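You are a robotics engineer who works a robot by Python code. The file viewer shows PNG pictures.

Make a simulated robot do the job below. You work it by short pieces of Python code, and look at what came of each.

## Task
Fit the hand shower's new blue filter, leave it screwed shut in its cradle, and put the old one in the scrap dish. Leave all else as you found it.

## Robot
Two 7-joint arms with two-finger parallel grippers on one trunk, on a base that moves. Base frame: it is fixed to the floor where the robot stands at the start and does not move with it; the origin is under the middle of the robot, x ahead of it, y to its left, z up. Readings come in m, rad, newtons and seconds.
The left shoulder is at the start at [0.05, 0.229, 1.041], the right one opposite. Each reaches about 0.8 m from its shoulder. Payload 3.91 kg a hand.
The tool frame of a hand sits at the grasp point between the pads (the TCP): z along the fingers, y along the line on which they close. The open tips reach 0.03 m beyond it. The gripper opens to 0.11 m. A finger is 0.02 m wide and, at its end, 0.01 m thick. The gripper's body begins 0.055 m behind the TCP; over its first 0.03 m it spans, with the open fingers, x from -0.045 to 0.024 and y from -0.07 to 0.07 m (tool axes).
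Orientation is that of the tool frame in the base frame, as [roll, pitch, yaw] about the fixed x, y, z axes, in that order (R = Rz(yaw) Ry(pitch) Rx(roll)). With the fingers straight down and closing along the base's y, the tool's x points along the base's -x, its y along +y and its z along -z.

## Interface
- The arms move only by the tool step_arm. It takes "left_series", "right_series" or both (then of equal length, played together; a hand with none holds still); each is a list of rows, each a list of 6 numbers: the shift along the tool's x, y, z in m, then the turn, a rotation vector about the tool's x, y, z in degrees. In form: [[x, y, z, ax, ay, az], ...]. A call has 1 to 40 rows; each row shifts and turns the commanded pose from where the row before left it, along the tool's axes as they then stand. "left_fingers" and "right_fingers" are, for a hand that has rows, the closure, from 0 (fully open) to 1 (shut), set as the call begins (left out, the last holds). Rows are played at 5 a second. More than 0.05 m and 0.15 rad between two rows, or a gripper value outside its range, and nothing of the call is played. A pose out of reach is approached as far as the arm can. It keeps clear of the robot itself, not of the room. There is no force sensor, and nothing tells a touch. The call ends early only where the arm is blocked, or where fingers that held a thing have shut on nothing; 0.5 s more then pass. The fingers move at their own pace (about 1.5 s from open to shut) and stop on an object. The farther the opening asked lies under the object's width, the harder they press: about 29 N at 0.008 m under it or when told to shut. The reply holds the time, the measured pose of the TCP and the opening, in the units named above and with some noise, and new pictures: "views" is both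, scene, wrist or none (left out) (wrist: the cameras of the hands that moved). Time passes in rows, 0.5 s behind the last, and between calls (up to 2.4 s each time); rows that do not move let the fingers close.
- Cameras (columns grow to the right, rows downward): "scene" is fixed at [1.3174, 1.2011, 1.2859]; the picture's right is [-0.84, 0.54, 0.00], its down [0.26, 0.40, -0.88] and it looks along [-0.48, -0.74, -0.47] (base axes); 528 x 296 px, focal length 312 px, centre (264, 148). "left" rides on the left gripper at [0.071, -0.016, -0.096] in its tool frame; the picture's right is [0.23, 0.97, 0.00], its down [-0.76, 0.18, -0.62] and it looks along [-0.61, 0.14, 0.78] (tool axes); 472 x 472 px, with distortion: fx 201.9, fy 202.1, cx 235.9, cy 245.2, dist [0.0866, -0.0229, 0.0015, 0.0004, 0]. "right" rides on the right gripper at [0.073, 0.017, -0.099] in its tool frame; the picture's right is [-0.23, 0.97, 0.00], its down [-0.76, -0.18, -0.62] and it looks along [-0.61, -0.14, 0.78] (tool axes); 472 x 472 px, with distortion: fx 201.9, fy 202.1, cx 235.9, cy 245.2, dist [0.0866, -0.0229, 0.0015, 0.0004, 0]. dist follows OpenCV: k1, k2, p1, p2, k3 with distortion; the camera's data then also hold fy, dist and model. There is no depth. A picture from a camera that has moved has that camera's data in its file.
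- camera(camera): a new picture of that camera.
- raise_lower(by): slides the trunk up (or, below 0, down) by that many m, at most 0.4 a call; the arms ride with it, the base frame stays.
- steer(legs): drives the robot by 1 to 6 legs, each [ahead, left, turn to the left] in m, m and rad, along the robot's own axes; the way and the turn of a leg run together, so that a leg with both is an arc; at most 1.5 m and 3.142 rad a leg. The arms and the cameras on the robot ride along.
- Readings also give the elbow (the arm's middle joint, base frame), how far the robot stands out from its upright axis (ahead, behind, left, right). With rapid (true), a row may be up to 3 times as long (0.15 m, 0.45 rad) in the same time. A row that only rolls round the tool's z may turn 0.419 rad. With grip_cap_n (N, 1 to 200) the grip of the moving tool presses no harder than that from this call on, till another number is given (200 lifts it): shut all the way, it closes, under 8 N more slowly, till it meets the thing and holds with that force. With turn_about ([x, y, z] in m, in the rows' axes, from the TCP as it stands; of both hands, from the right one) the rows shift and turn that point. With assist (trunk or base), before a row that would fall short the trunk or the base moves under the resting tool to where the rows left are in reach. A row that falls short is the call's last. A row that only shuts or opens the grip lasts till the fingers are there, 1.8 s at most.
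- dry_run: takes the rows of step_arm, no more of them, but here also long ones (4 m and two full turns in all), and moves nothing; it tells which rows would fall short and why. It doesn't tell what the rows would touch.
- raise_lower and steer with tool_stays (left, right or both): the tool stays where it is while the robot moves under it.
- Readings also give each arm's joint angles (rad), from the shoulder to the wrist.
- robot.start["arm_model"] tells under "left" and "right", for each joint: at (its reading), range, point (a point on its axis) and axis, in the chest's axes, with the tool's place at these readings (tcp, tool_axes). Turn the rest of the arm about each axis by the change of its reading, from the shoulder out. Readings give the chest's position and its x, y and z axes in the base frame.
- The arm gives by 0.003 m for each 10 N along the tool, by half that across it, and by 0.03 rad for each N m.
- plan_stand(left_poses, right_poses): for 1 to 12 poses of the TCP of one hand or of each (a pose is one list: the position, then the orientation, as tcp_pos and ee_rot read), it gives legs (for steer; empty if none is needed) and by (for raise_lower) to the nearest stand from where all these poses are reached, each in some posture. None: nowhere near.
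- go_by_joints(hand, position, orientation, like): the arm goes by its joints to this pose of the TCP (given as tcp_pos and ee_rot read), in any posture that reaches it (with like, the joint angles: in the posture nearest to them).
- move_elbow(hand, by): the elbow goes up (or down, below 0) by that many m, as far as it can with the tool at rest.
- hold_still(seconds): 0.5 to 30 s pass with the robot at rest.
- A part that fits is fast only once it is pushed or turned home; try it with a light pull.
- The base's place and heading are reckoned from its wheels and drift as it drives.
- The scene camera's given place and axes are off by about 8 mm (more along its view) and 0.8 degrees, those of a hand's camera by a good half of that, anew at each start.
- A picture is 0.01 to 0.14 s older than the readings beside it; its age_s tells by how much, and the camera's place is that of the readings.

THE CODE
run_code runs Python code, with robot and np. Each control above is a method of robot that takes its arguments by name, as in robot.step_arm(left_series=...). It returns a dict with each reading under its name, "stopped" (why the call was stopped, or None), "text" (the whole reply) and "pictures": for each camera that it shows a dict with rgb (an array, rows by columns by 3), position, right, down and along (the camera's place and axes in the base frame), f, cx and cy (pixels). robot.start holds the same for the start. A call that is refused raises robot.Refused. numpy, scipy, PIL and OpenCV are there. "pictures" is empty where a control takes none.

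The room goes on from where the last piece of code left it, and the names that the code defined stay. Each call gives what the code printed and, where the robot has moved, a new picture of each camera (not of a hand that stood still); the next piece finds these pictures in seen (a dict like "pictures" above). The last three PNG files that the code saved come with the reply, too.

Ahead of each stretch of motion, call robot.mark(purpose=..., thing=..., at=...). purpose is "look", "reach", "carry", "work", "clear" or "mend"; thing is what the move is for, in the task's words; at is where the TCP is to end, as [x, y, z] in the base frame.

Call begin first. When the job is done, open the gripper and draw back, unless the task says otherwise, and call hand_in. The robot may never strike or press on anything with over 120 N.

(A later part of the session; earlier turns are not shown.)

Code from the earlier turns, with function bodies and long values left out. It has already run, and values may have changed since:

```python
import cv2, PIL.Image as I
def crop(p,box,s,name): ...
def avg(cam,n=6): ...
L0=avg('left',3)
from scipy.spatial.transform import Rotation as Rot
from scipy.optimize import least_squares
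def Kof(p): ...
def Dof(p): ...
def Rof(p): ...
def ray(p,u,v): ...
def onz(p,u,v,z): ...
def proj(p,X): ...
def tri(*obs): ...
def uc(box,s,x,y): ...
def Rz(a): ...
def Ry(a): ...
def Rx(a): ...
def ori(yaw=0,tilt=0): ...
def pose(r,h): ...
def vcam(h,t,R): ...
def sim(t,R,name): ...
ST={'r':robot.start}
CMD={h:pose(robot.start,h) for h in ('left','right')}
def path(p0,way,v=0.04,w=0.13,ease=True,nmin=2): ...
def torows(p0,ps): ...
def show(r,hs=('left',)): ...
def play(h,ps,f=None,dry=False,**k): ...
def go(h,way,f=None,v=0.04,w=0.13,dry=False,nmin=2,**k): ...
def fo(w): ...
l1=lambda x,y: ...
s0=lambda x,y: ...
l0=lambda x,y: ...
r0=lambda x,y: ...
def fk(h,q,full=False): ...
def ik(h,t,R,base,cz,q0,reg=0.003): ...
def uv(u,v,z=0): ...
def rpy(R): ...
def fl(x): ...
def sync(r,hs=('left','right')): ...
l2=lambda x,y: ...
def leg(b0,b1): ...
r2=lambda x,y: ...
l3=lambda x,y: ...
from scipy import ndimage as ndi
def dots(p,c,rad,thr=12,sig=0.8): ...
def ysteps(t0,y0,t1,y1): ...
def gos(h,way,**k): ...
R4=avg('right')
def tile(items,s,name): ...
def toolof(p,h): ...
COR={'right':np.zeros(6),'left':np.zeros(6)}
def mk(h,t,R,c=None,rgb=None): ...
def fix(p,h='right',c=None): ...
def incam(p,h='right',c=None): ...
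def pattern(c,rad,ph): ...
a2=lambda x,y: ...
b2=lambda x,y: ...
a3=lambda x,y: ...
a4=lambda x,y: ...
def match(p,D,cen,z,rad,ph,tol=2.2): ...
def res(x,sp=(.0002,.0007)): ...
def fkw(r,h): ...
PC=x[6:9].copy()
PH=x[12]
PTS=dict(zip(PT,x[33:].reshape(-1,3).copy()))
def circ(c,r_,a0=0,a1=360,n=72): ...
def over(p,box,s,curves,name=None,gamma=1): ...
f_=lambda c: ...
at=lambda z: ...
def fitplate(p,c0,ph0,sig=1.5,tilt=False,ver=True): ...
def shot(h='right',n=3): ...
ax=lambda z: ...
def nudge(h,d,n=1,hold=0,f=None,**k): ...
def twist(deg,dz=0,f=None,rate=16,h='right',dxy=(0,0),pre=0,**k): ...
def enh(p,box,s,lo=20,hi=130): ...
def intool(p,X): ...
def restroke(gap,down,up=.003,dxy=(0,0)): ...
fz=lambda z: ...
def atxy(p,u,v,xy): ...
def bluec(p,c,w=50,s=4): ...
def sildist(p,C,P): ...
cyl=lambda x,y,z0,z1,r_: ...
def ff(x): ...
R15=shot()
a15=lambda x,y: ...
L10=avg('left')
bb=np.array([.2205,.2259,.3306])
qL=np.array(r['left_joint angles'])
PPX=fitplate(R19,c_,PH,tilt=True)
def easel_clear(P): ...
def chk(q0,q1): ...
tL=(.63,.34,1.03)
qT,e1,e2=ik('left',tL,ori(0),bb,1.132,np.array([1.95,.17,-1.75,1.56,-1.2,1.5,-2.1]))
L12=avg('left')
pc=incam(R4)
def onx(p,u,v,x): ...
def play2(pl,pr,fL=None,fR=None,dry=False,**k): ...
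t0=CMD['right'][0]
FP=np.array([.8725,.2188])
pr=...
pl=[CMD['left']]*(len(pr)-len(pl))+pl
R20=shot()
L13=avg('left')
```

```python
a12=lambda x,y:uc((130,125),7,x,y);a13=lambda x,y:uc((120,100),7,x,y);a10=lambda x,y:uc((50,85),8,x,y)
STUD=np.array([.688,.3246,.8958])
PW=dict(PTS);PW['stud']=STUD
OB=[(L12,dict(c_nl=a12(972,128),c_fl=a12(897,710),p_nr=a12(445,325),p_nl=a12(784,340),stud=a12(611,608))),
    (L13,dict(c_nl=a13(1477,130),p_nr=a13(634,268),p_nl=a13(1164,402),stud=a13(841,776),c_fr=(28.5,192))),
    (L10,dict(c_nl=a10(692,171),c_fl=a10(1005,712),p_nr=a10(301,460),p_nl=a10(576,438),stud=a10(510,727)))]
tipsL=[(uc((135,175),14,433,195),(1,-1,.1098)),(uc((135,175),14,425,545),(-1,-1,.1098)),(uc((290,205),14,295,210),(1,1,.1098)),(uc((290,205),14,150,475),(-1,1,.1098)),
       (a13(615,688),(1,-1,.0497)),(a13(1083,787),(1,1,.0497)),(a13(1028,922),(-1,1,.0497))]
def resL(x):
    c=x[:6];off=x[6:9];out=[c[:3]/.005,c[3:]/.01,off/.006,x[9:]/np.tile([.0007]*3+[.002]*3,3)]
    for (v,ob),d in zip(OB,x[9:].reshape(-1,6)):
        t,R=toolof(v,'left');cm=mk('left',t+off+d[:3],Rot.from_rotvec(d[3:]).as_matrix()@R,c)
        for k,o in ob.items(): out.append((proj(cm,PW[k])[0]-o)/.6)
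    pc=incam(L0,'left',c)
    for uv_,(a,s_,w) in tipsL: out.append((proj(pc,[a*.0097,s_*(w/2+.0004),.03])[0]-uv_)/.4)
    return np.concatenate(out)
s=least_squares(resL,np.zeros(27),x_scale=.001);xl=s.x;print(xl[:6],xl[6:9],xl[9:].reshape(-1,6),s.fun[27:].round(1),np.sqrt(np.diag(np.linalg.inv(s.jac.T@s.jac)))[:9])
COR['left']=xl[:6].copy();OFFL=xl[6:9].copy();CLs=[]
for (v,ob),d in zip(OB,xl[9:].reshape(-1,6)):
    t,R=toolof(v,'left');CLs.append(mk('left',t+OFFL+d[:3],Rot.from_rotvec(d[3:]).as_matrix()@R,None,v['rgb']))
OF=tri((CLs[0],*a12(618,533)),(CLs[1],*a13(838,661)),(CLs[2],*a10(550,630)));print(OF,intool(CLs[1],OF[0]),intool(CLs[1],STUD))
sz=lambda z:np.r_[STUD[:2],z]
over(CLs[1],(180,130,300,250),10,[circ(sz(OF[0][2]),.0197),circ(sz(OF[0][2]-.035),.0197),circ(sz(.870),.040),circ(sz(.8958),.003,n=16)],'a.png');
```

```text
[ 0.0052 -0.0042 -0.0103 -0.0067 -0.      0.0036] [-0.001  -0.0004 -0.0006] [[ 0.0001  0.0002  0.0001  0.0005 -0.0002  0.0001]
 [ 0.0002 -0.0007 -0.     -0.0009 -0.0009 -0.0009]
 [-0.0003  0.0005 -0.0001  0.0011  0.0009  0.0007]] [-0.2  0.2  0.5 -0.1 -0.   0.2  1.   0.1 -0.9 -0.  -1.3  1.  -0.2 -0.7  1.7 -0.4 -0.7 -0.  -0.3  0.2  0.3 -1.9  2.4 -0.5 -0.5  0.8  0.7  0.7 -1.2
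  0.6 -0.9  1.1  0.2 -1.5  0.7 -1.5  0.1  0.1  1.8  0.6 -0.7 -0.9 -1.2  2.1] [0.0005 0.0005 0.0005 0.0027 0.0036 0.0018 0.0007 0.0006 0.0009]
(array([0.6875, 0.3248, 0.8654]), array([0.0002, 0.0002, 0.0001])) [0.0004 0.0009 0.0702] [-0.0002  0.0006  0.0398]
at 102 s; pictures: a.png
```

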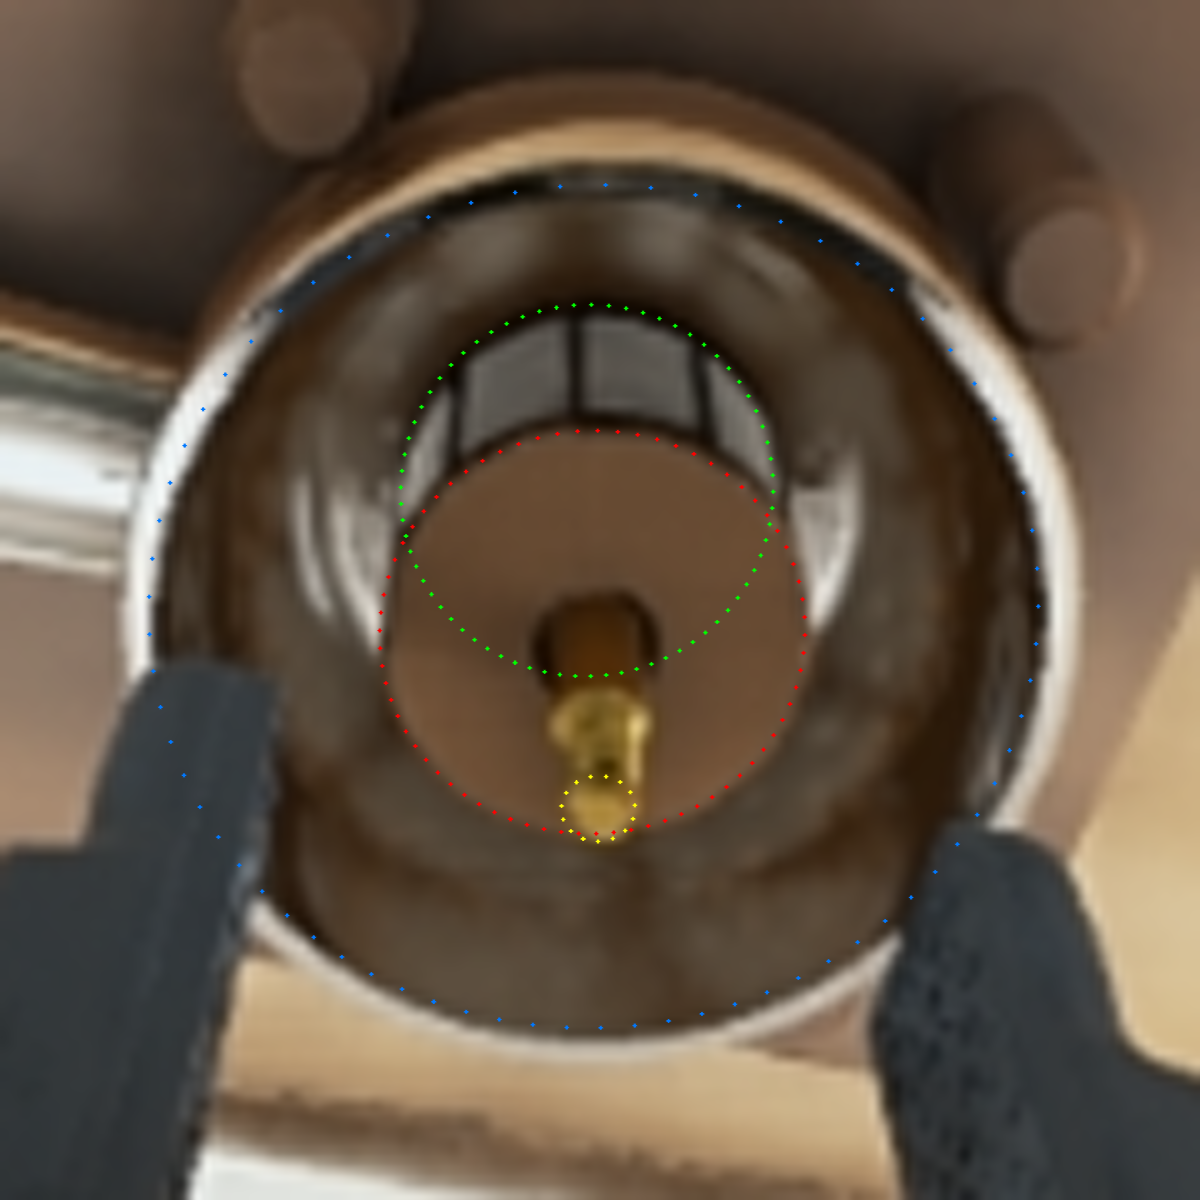

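```python
def fitcirc(p,pix,c0,r0,fixr=False,fixz=False):
    def f(x):
        z=c0[2] if fixz else x[2];rr=r0 if fixr else x[3]
        P=np.array([onz(p,u,v,z) for u,v in pix]);return np.r_[(np.hypot(*(P[:,:2]-x[:2]).T)-rr)*1000,(x[2]-z),(x[3]-rr)]
    s=least_squares(f,np.r_[c0,r0],x_scale=.001);return s.x,np.std(s.fun[:-2])
def edgepts(p,c,r_,angs,span=.0025,ch=None):
    im=p['rgb'].astype(float);out=[];ds=np.linspace(-span,span,41)
    for a in np.radians(angs):
        P=np.c_[c[0]+(r_+ds)*np.cos(a),c[1]+(r_+ds)*np.sin(a),np.full(41,c[2])];Q=proj(p,P)
        pr=np.stack([ndi.map_coordinates(im[...,k],[Q[:,1],Q[:,0]],order=1) for k in range(3)],1)
        g=np.linalg.norm(ndi.gaussian_filter1d(pr,3,axis=0,order=1),axis=1);i=g[3:-3].argmax()+3;out.append(Q[i])
    return np.array(out)
a20=lambda x,y:uc((140,110),6,x,y)
c=onz(R20,*a20(626,562),.8355);E=edgepts(R20,c,.0197,np.arange(-80,101,10));print(fitcirc(R20,E,c,.0197,fixz=True),fitcirc(R20,E,c,.0197,fixr=True))
cF=fitcirc(R20,E,c,.0197,fixz=True)[0];dR=intool(R20,cF);print(dR)
dL=intool(CLs[1],OF[0])
tR,RR=CMD['right'];tl,RL=CMD['left']
gR=tR+RR@(dR-[0,0,.015]);gL=tl+RL@(dL-[0,0,.015])
pr=path(CMD['right'],[(gR,RR)],v=.0065);pl=path(CMD['left'],[(gL+[0,0,.03],RL),(gL,RL)],v=.014)
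r=play2(pl,pr,fL=fo(.0468),fR=fo(.05))
R21=shot();L14=shot('left')
I.fromarray(np.hstack([over(incam(L14,'left'),(170,160,310,300),5,[circ((0,0,.015),.0197)],gamma=.7),over(incam(R21),(172,150,312,290),5,[circ((0,0,.015),.0197)],gamma=.7)])).save('a.png')
```

```text
(array([0.8707, 0.2205, 0.8355, 0.02  ]), np.float64(0.08905097068573137)) (array([0.8695, 0.2205, 0.8379, 0.0197]), np.float64(0.08759549391504765))
[0.0011 0.0015 0.0414]
t 104.1 stopped None
left [0.6867 0.325  0.8796] err mm [-0.719  -0.8475 -0.1805] rot err [ 0.15 -0.32 -0.19] w 0.0468 q [1.642, 0.002, -1.88, 1.272, -1.412, 1.297, -2.044] elb [0.4904, 0.5408, 1.1456]
right [0.8725 0.2207 0.8521] err mm [1.3254 0.6714 0.5119] rot err [ 0.1  -0.04  0.38] w 0.0499 q [1.464, 0.391, -1.696, 0.846, -1.536, 1.381, -2.552] elb [0.6491, 0.0249, 1.0972]
at 104 s; pictures: scene, right, left, a.png
```

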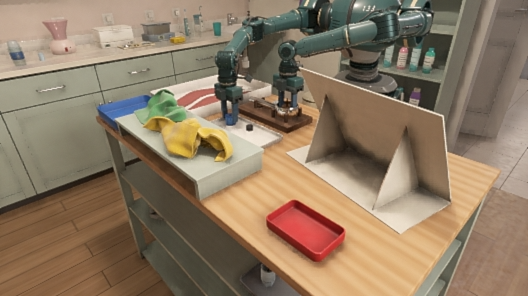

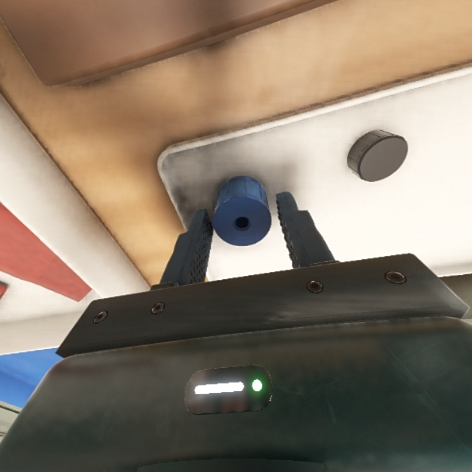

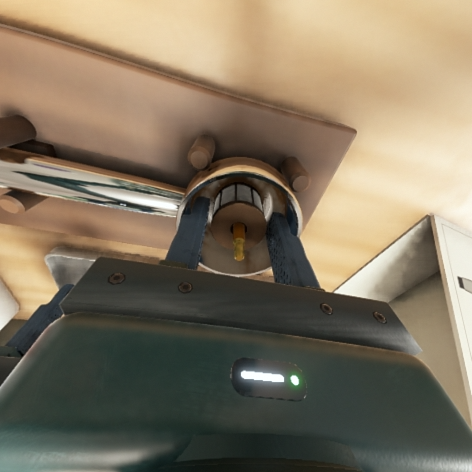

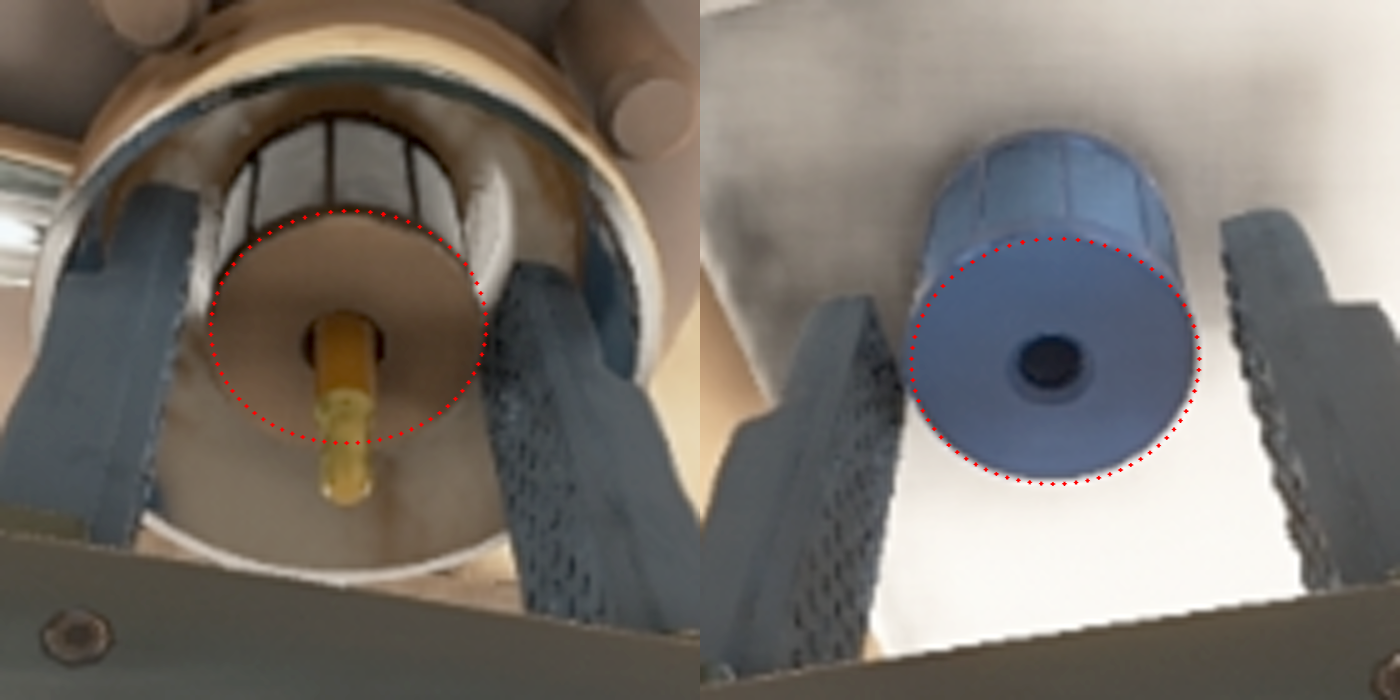

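```python
tR,RR=CMD['right'];tl,RL=CMD['left']
pr=[(tR+RR@[.0004,-.0007,0],RR)]*4;pl=[(tl+RL@[-.0006,-.0003,0],RL)]*4
r=play2(pl,pr,fL=1,fR=1,grip_cap_n=16)
R22=shot();L15=shot('left')
robot.mark(purpose='work',thing='old filter (lift off the stud)',at=fl(CMD['left'][0]+[0,0,.08]))
r=gos('left',[(CMD['left'][0]+[0,0,.015],RL)],v=.0075)
L16=shot('left')
I.fromarray(np.hstack([over(incam(q_,'left'),(160,130,320,290),4,[circ((0,0,.015),.02)],gamma=.7) for q_ in (L15,L16)])).save('a.png')
over(incam(R22),(192,160,292,260),10,[circ((0,0,.015),.02),circ((0,0,.050),.02)],'b.png',gamma=.7);
```

```text
t 105.7 stopped None
left [0.6869 0.3254 0.8795] err mm [-1.1652 -0.2675 -0.2805] rot err [-0.38 -0.02 -0.14] w 0.0394 q [1.639, 0.003, -1.876, 1.269, -1.407, 1.297, -2.051] elb [0.4904, 0.5408, 1.1456]
right [0.8718 0.2193 0.8513] err mm [ 0.8845  0.0349 -0.2881] rot err [ 0.12 -0.15  0.32] w 0.0391 q [1.464, 0.396, -1.696, 0.855, -1.536, 1.379, -2.546] elb [0.648, 0.0241, 1.0975]
t 107.0 stopped None
left [0.6868 0.3272 0.8958] err mm [-1.2652  1.5325  1.0195] rot err [-0.38 -0.02 -0.02] w 0.0394 q [1.663, 0.01, -1.859, 1.278, -1.391, 1.321, -2.053] elb [0.4896, 0.5445, 1.1587]
at 107 s; pictures: scene, right, left, a.png, b.png
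```

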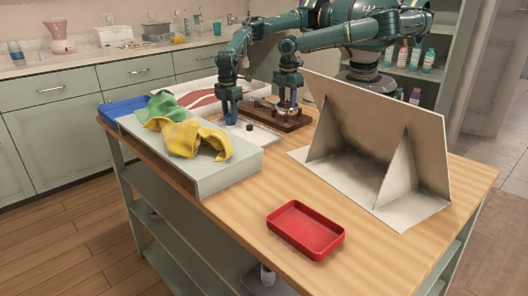

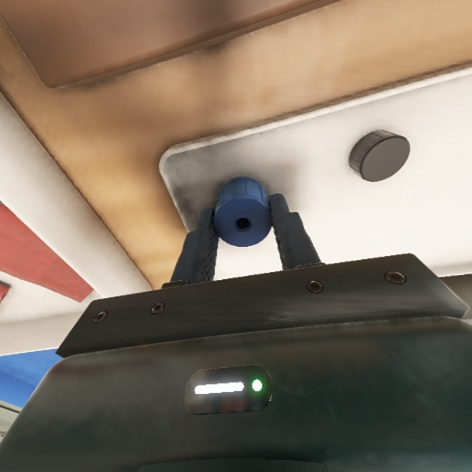

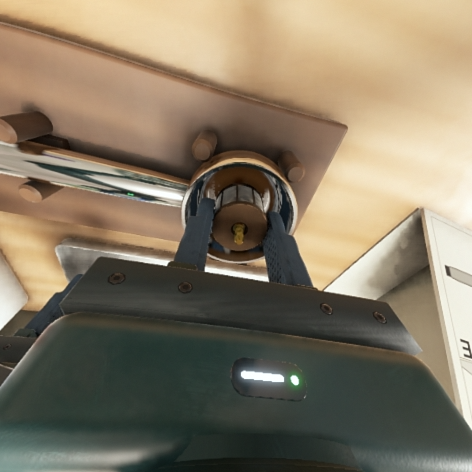

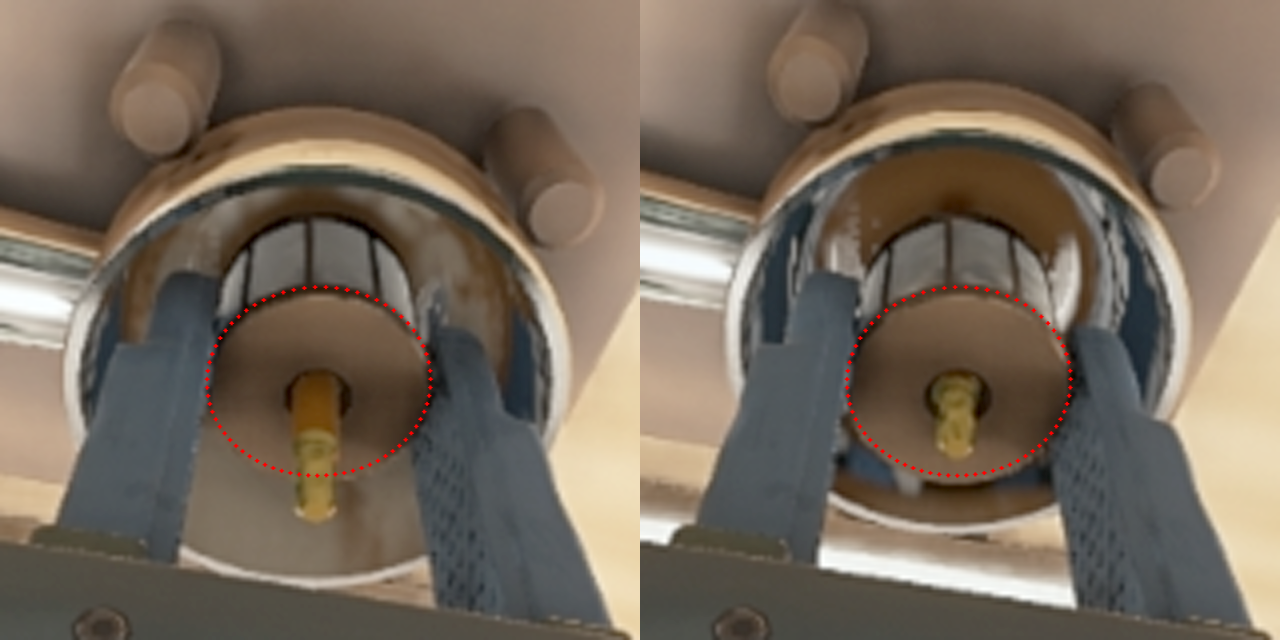

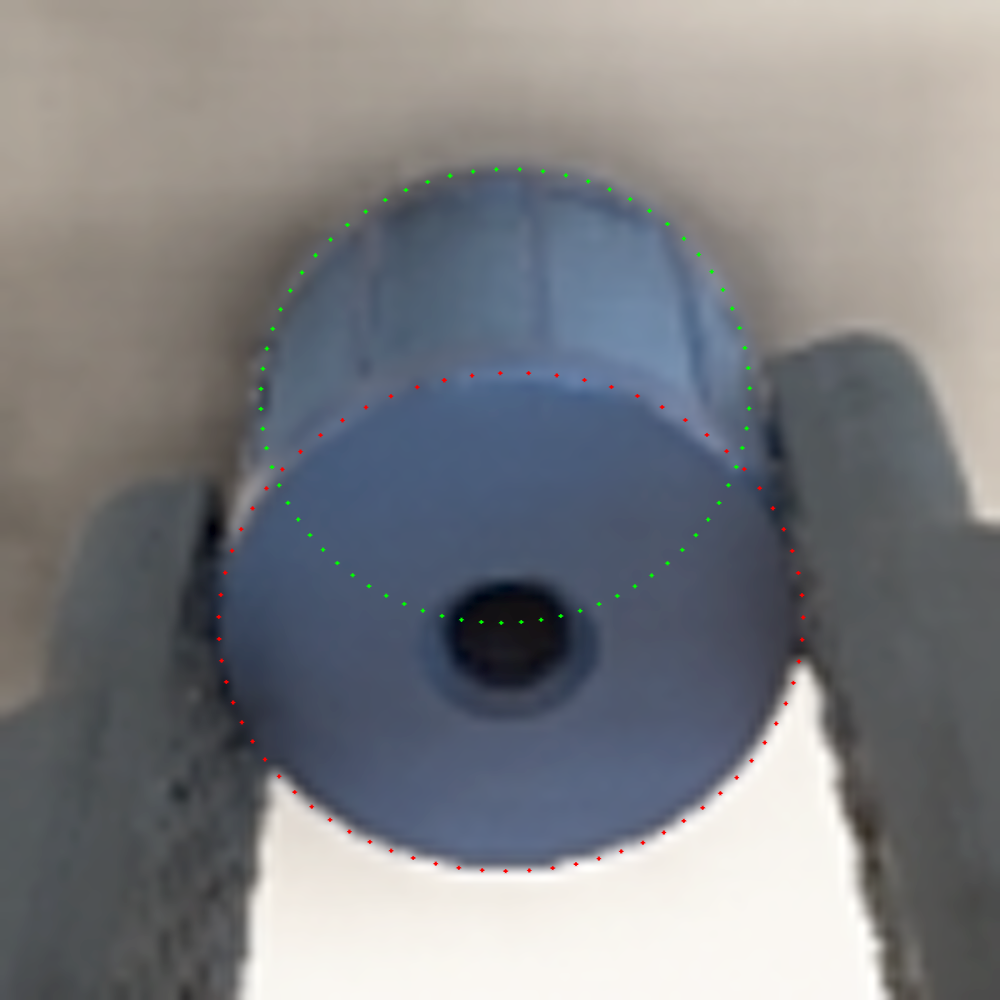

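```python
tl,RL=CMD['left'];tR,RR=CMD['right']
LS=(np.array([.54,.525,1.0]),ori(-24,33))
print(proj(mk('left',*LS),[STUD,sz(.87),sz(.93)]))
pl=path(CMD['left'],[(np.r_[tl[:2],.965],RL),(np.r_[tl[:2]+[-.012,.016],.985],ori(8,2)),LS],v=.02)
pr=path(CMD['right'],[(tR+[0,0,.05],RR),((.83,.243,.95),RR),((.72,.306,.972),RR),((.6885,.3248,.968),RR),((.6885,.3248,.953),RR)],v=.022)
pr=[CMD['right']]*5+pr
print(len(pl),len(pr),[round(np.linalg.norm((a[0]-b_[0])[:2]),3) for a,b_ in zip(pl,pr)])
print(play2(pl,pr,dry=True))
```

```text
[[150.6342 211.797 ]
 [154.2791 198.7745]
 [145.4341 230.0092]]
19 21 [np.float64(0.212), np.float64(0.212), np.float64(0.212), np.float64(0.212), np.float64(0.217), np.float64(0.23), np.float64(0.246), np.float64(0.263), np.float64(0.272), np.float64(0.276), np.float64(0.28), np.float64(0.281), np.float64(0.28), np.float64(0.278), np.float64(0.277), np.float64(0.276), np.float64(0.275), np.float64(0.269), np.float64(0.258)]
every row is in reach
at 107 s; pictures: scene
```

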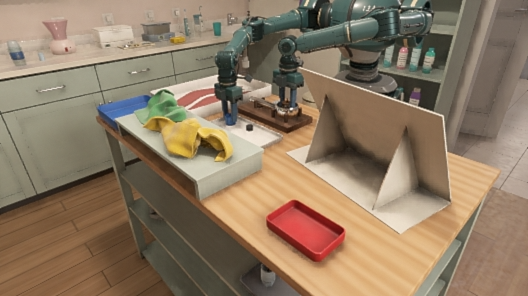

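```python
LS=(np.array([.54,.525,1.0]),ori(-18,35))
print(proj(mk('left',*LS),[STUD,sz(.87),sz(.93)]))
pl=path(CMD['left'],[(np.r_[tl[:2],.965],RL),(np.r_[tl[:2]+[-.012,.016],.985],ori(8,2)),LS],v=.02)
robot.mark(purpose='carry',thing='new blue filter (old filter taken aside)',at=[.688,.325,.88])
r=play2(pl,pr)
R23=shot();L17=shot('left')
cs=[circ(sz(.870),.040),circ(sz(.8958),.003,n=16)]+[circ(PTS[k],.005,n=16) for k in ('p_nr','p_nl')]+[np.array([PTS['c_nl'],PTS['c_fl']])]
over(R23,(150,80,340,270),7,cs,'a.png',gamma=.8);over(L17,(80,150,190,260),12,[c-OFFL for c in cs],'b.png',gamma=.8);print(intool(R23,STUD))
```

```text
[[135.007  200.1798]
 [139.0639 186.3679]
 [129.2278 219.4145]]
t 111.6 stopped None
left [0.5401 0.5246 0.9999] err mm [ 0.1 -0.4 -0.1] rot err [-0.2  -0.06 -0.2 ] w 0.0394 q [1.916, 1.199, -1.848, 2.375, -1.791, 0.991, -2.522] elb [0.2193, 0.7672, 1.1717]
right [0.6891 0.3255 0.9514] err mm [ 0.6  0.7 -1.6] rot err [0.08 0.37 0.21] w 0.0391 q [1.656, 0.387, -1.653, 1.571, -1.487, 1.52, -1.829] elb [0.6496, 0.0298, 1.1563]
[-0.0007  0.0003  0.0575]
at 112 s; pictures: scene, right, left, a.png, b.png
```

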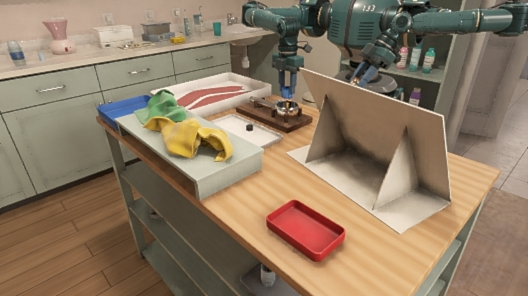

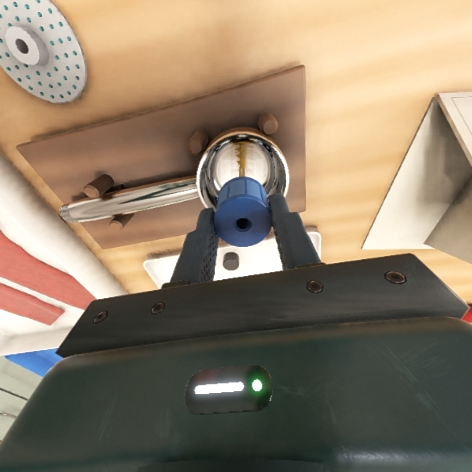

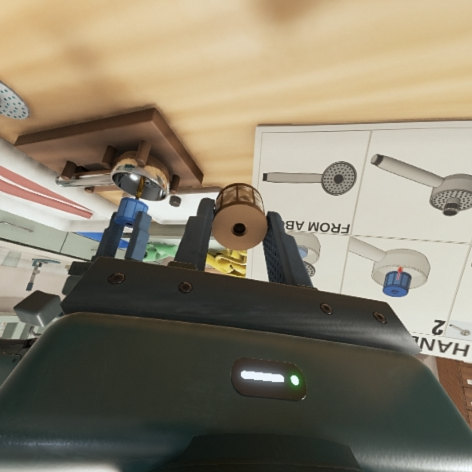

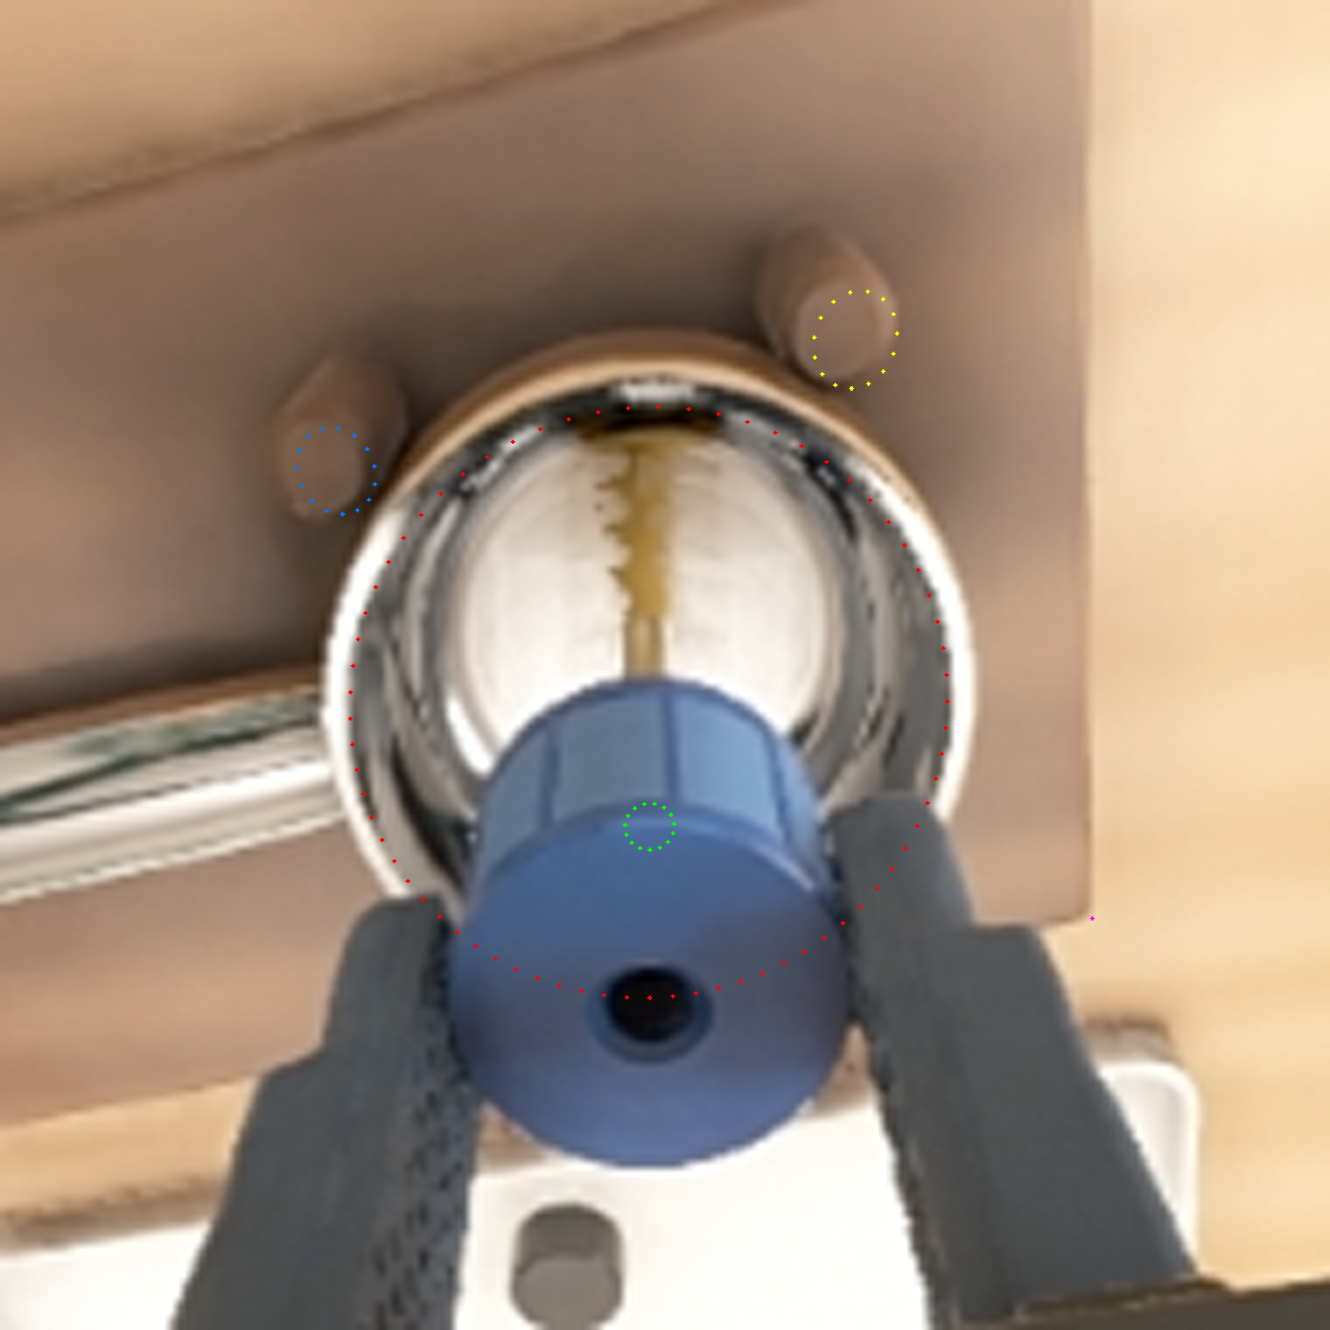

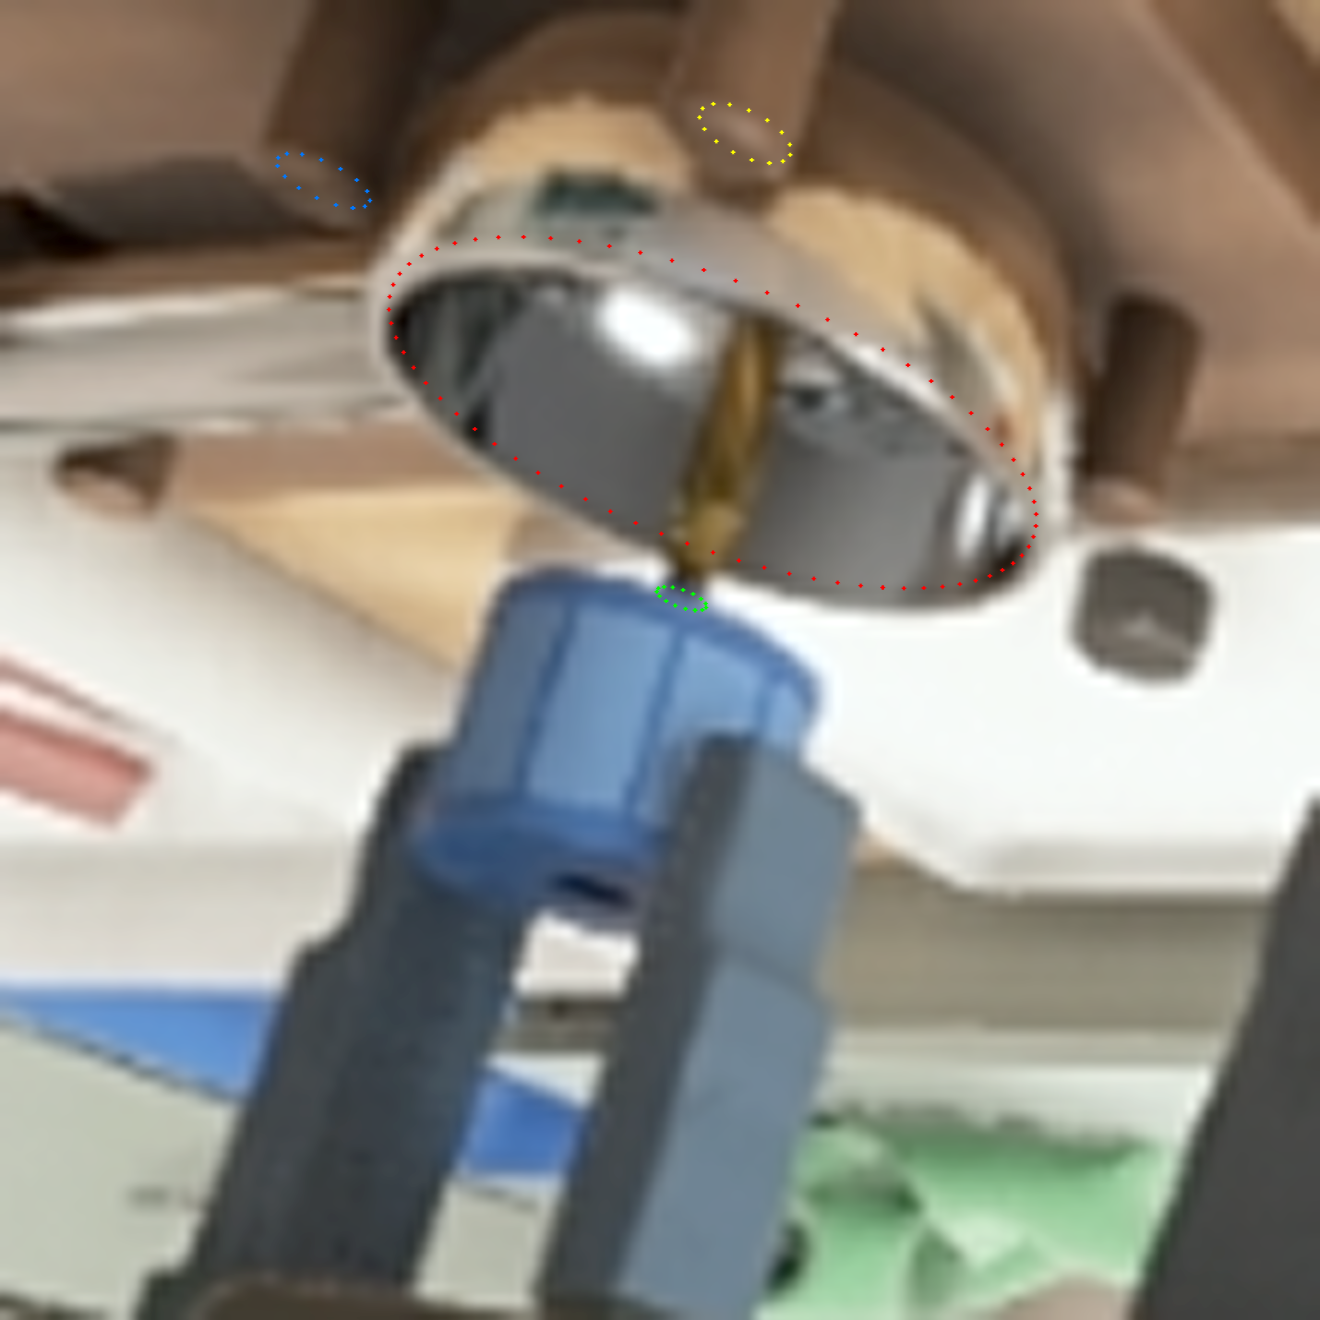

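```python
a17=lambda x,y:uc((80,150),12,x,y)
def lat(p,u,v,X):
    o,d=ray(p,u,v);h=d[:2]/np.linalg.norm(d[:2]);w=np.array(X[:2])-o[:2];return -(h[0]*w[1]-h[1]*w[0])*1000
print('dir',ray(L17,*a17(690,560))[1])
print('stud',[lat(L17,*a17(*q_),STUD) for q_ in ((686,572),(752,350),(722,470))])
print('filter sides',[lat(L17,*a17(*q_),STUD) for q_ in ((497,592),(822,697),(455,730),(803,760))])
print('rim sides',[lat(L17,*a17(*q_),STUD) for q_ in ((393,312),(1035,540))])
# right view: rim compared with the reference view taken with the plate in place
x15=fitplate(R15,PC,PH,ver=False)
for nm,p_,c in (('ref',R15,np.r_[x15[:2],x15[2]-.0006]),('now',R23,sz(.870))):
    yaw=15 if nm=='ref' else 11
    E=edgepts(p_,c,.0435,np.r_[np.arange(70,115,5),np.arange(-112,-100,4),np.arange(-70,-50,5)]+yaw-10,span=.003)
    f=fitcirc(p_,E,c,.0435,fixz=True);print(nm,f,(f[0][:2]-c[:2])*1000,intool(p_,f[0])*1000)
```

```text
dir [ 0.7145 -0.5721 -0.4028]
stud [np.float64(0.585626621103813), np.float64(0.6757680548649114), np.float64(1.2413426559369223)]
filter sides [np.float64(-18.742397301929476), np.float64(20.167579177523876), np.float64(-18.436408321265198), np.float64(19.99757131015556)]
rim sides [np.float64(-38.083978404410495), np.float64(41.212044365972645)]
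ref (array([0.6893, 0.324 , 0.87  , 0.0426]), np.float64(1.0533685779727915)) [ 0.8516 -0.5052] [-2.1504 -2.1974 47.4453]
now (array([0.6883, 0.3238, 0.87  , 0.0422]), np.float64(0.8547075461235153)) [ 0.2674 -0.8352] [-1.0202 -0.7281 83.2961]
at 112 s; pictures: none, as the robot has not moved
```

```python
robot.mark(purpose='work',thing='new blue filter (fit on the stud)',at=[.688,.325,.88])
t,R=CMD['right']
r=gos('right',[(t+[.0002,0,-.03],R)],v=.006)
R24=shot();print(R24['tool'][0]);L18=shot('left')
I.fromarray(np.hstack([over(incam(R24),(182,140,302,260),6,[circ((0,0,.015),.02),circ((0,0,.050),.02)],gamma=.7),over(L18,(75,140,195,260),6,[])])).save('a.png')
```

```text
t 113.6 stopped None
right [0.6885 0.3251 0.9235] err mm [-0.2  0.3  0.5] rot err [0.1  0.25 0.21] w 0.0391 q [1.609, 0.387, -1.681, 1.571, -1.532, 1.473, -1.827] elb [0.6503, 0.0288, 1.1413]
[0.6883 0.3245 0.9234]
at 114 s; pictures: scene, right, a.png
```

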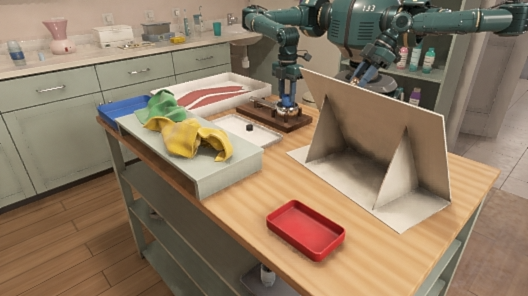

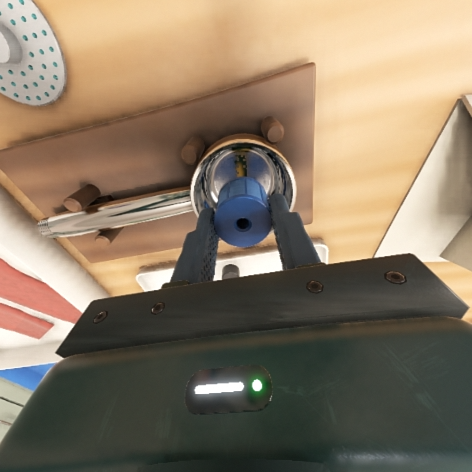

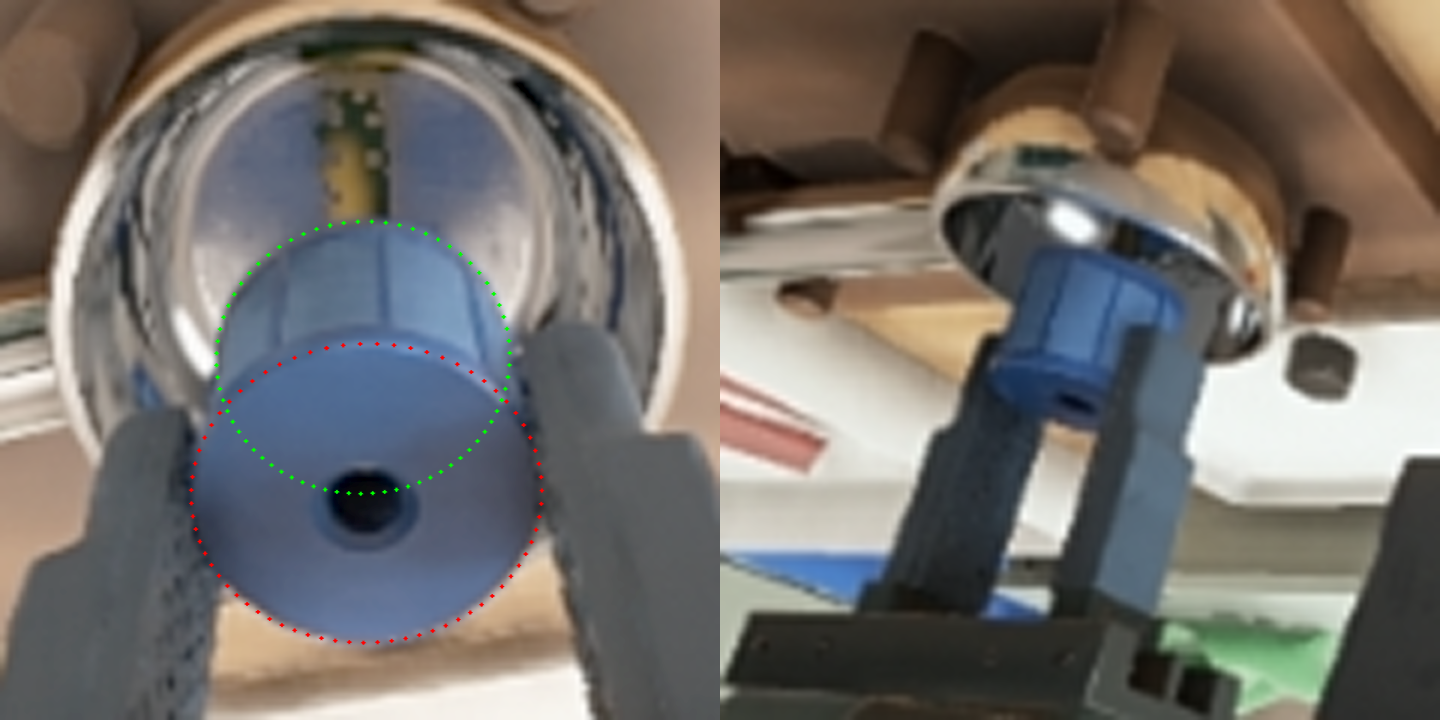

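```python
t,R=CMD['right']
r=gos('right',[(np.r_[t[:2],.8788],R)],v=.009)
R25=shot();print(R25['tool'][0]);L19=shot('left')
I.fromarray(np.hstack([over(incam(R25),(172,140,312,280),5,[circ((0,0,.015),.02),circ((0,0,.050),.02),circ((0,0,.015-.0304),.003,n=12)],gamma=.7),over(L19,(65,130,205,270),5,[])])).save('a.png')
```

```text
t 115.5 stopped None
right [0.6889 0.3255 0.8815] err mm [0.2 0.7 2.7] rot err [0.12 0.14 0.26] w 0.0391 q [1.538, 0.377, -1.719, 1.548, -1.595, 1.408, -1.831] elb [0.6536, 0.0299, 1.1196]
[0.6891 0.3245 0.8814]
at 115 s; pictures: scene, right, a.png
```

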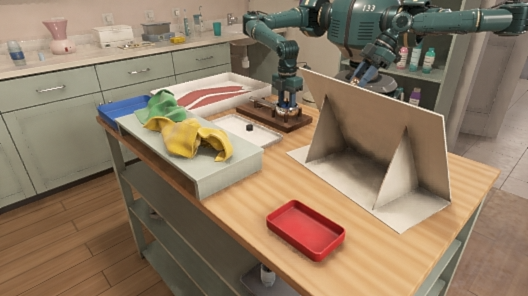

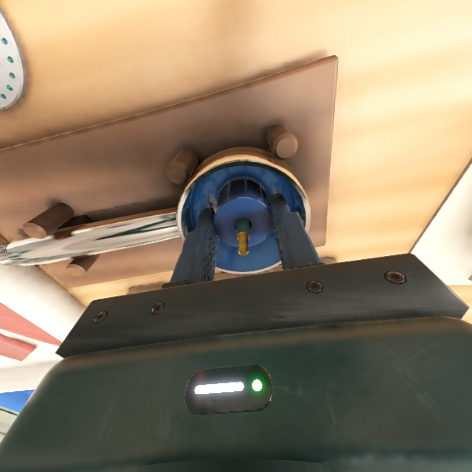

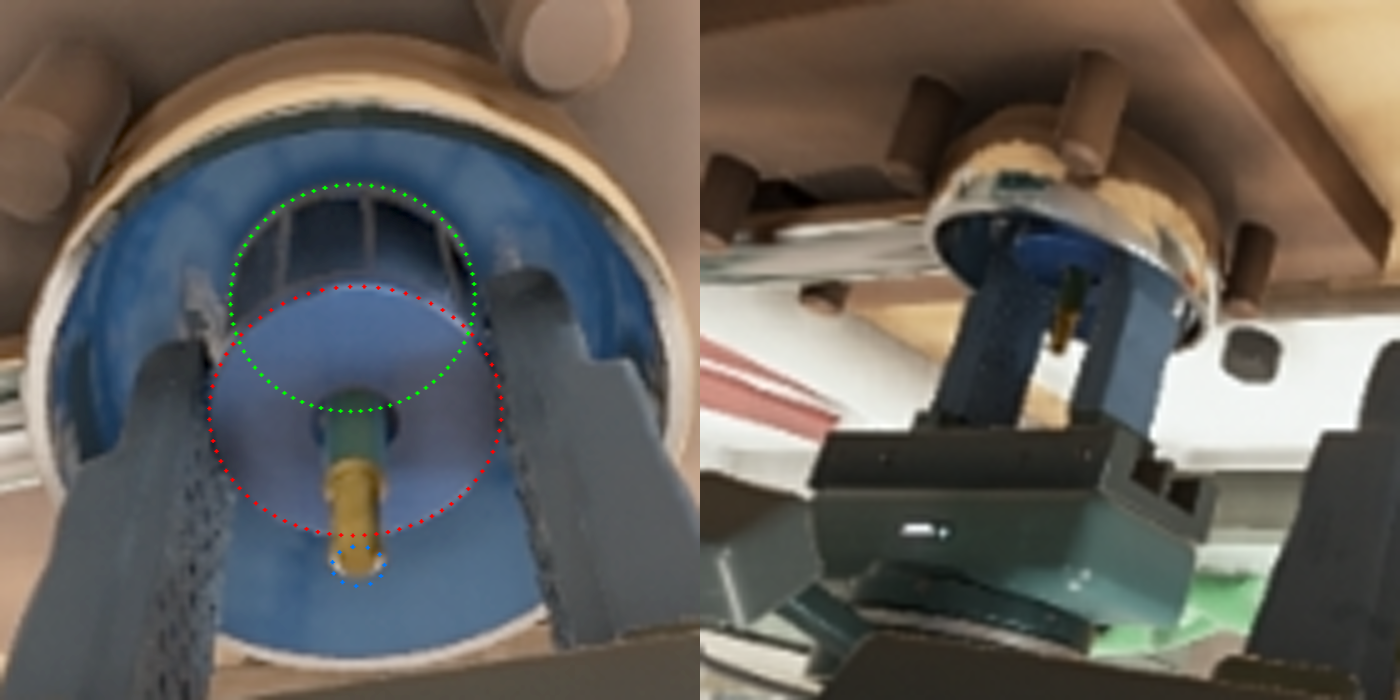

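```python
robot.mark(purpose='clear',thing='new blue filter',at=[.688,.325,.93])
r=nudge('right',(0,0,0),1,f=fo(.046),grip_cap_n=200)
R26=shot()
t,R=CMD['right']
robot.mark(purpose='reach',thing="hand shower's face plate",at=fl([*PPX[:2],.837]))
r=gos('right',[(np.r_[t[:2],.935],R),((.675,.305,.945),R),((.61,.19,.925),ori(11)),((*PPX[:2],.878),ori(11)),((*PPX[:2],.8395),ori(11))],v=.022)
R27=shot();xx=fitplate(R27,PPX[:3],PPX[3],tilt=True)
L20=shot('left')
I.fromarray(np.hstack([over(incam(R26),(172,140,312,280),5,[circ((0,0,.015),.02),circ((0,0,.015-.0304),.003,n=12)],gamma=.7),over(L20,(100,145,170,215),10,[])])).save('a.png')
```

```text
t 116.1 stopped None
right [0.6897 0.3249 0.8769] err mm [ 1.   0.1 -1.9] rot err [0.01 0.12 0.26] w 0.0462 q [1.534, 0.375, -1.723, 1.548, -1.6, 1.403, -1.827] elb [0.6531, 0.0304, 1.1175]
t 119.9 stopped None
right [0.5909 0.1489 0.8372] err mm [ 0.4026  2.3539 -2.3   ] rot err [0.13 0.08 0.26] w 0.0462 q [1.48, 0.962, -1.871, 2.26, -1.857, 1.318, -1.663] elb [0.6026, -0.1414, 1.1063]
plate n 41 rms 0.16 world [0.5905 0.1446 0.8012] ph [98.26 -0.03 -0.23] in tool mm [-0.0618 -0.1181 36.5632]
at 120 s; pictures: scene, right, a.png
```

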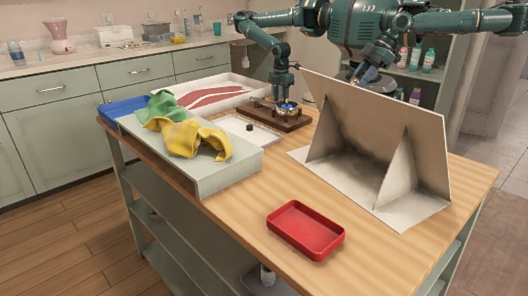

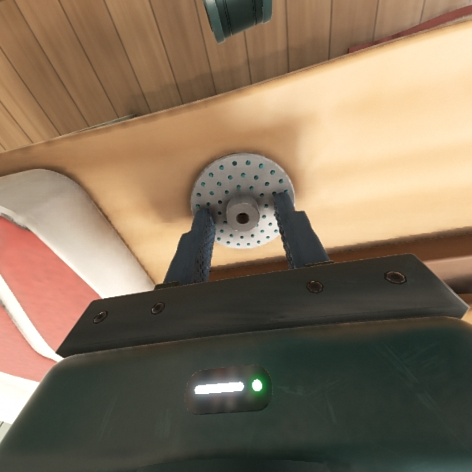

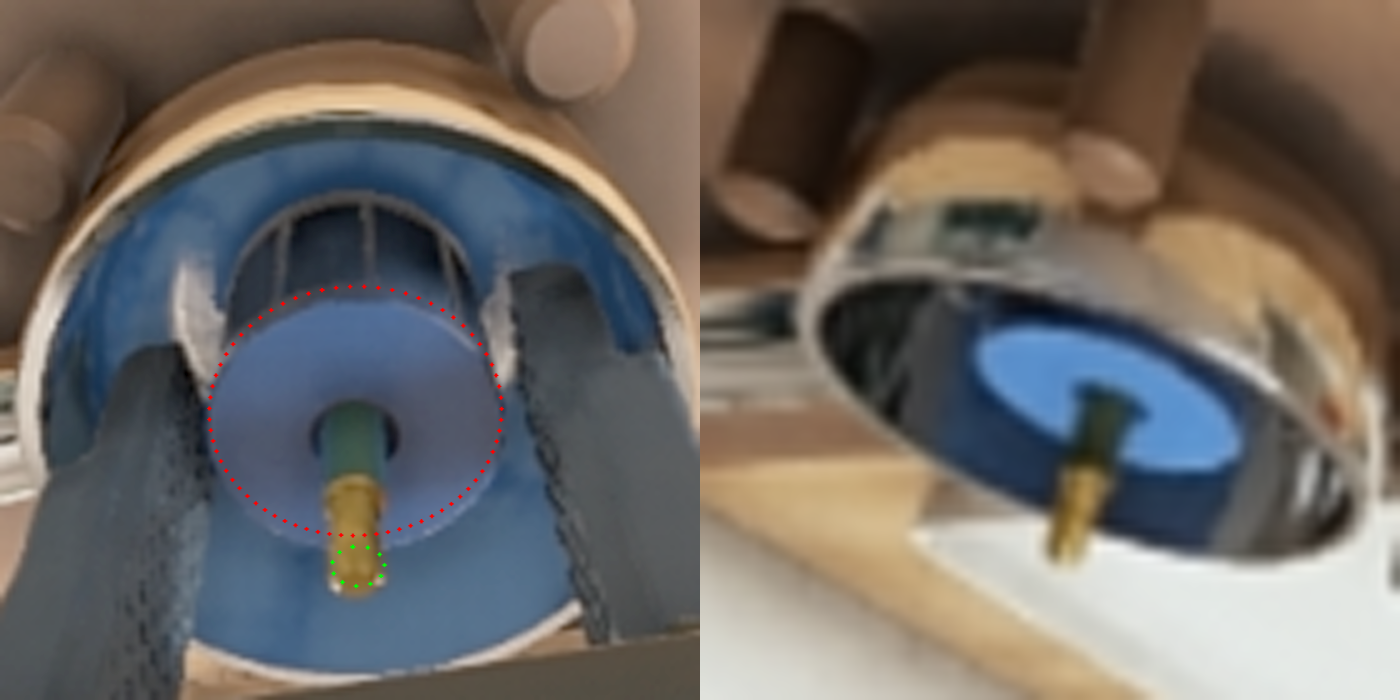

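```python
a_=lambda x,y:uc((100,145),10,x-700,y)
print('new: top',atxy(L20,*a_(1110,402),STUD)[2],'stud',atxy(L20,*a_(1068,550),STUD)[2])
print('old: top',atxy(CLs[2],*a10(550,630),STUD)[2],'stud',atxy(CLs[2],*a10(510,727),STUD)[2])
r=nudge('right',(0,0,.0022),1,3,f=1)
R28=shot();xx=fitplate(R28,xx[:3],xx[3],tilt=True);PIN=intool(R28,xx)
assert abs(r['right_grip_width']-.0227)<.002
t,R=CMD['right']
robot.mark(purpose='carry',thing="hand shower's face plate",at=[.6887,.3247,.905])
r=gos('right',[(t+[0,0,.045],R),((.603,.185,.935),ori(12)),((.672,.303,.963),ori(14)),((.6887,.3247,.958),ori(14)),((.6887,.3247,.942),ori(14))],v=.022)
R29=shot();t,R=R29['tool'];xx=fitplate(R29,t+R@PIN,xx[3]+.05,tilt=True);L21=shot('left');print(intool(R29,STUD))
cs=[circ(sz(.870),.040),circ(sz(.8958),.003,n=16)]+[circ(PTS[k],.005,n=16) for k in ('p_nr','p_nl')]+[np.array([PTS['c_nl'],PTS['c_fl']])]
over(R29,(150,55,340,245),7,cs,'a.png',gamma=.8);over(L21,(80,150,190,260),12,[],'b.png',gamma=.8);
```

```text
new: top 0.8690880881170826 stud 0.896683046641461
old: top 0.8648939969651411 stud 0.8944070182750683
t 120.8 stopped None
right [0.59   0.1477 0.8357] err mm [-0.4974  1.1539 -1.6   ] rot err [0.13 0.08 0.26] w 0.023 q [1.475, 0.962, -1.873, 2.26, -1.861, 1.316, -1.663] elb [0.6002, -0.1421, 1.1059]
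plate n 35 rms 0.16 world [0.5908 0.1455 0.801 ] ph [98.26 -0.1   0.16] in tool mm [-0.6445 -0.1513 34.9161]
t 124.5 stopped None
right [0.6879 0.3251 0.9419] err mm [-0.8  0.4 -0.1] rot err [0.05 0.19 0.19] w 0.023 q [1.639, 0.387, -1.662, 1.573, -1.504, 1.506, -1.88] elb [0.6501, 0.027, 1.1509]
plate n 35 rms 0.15 world [0.6883 0.3253 0.9075] ph [101.21  -0.1    0.26] in tool mm [-0.6398 -0.208  34.8722]
[-0.0002 -0.0009  0.0466]
at 124 s; pictures: scene, right, a.png, b.png
```

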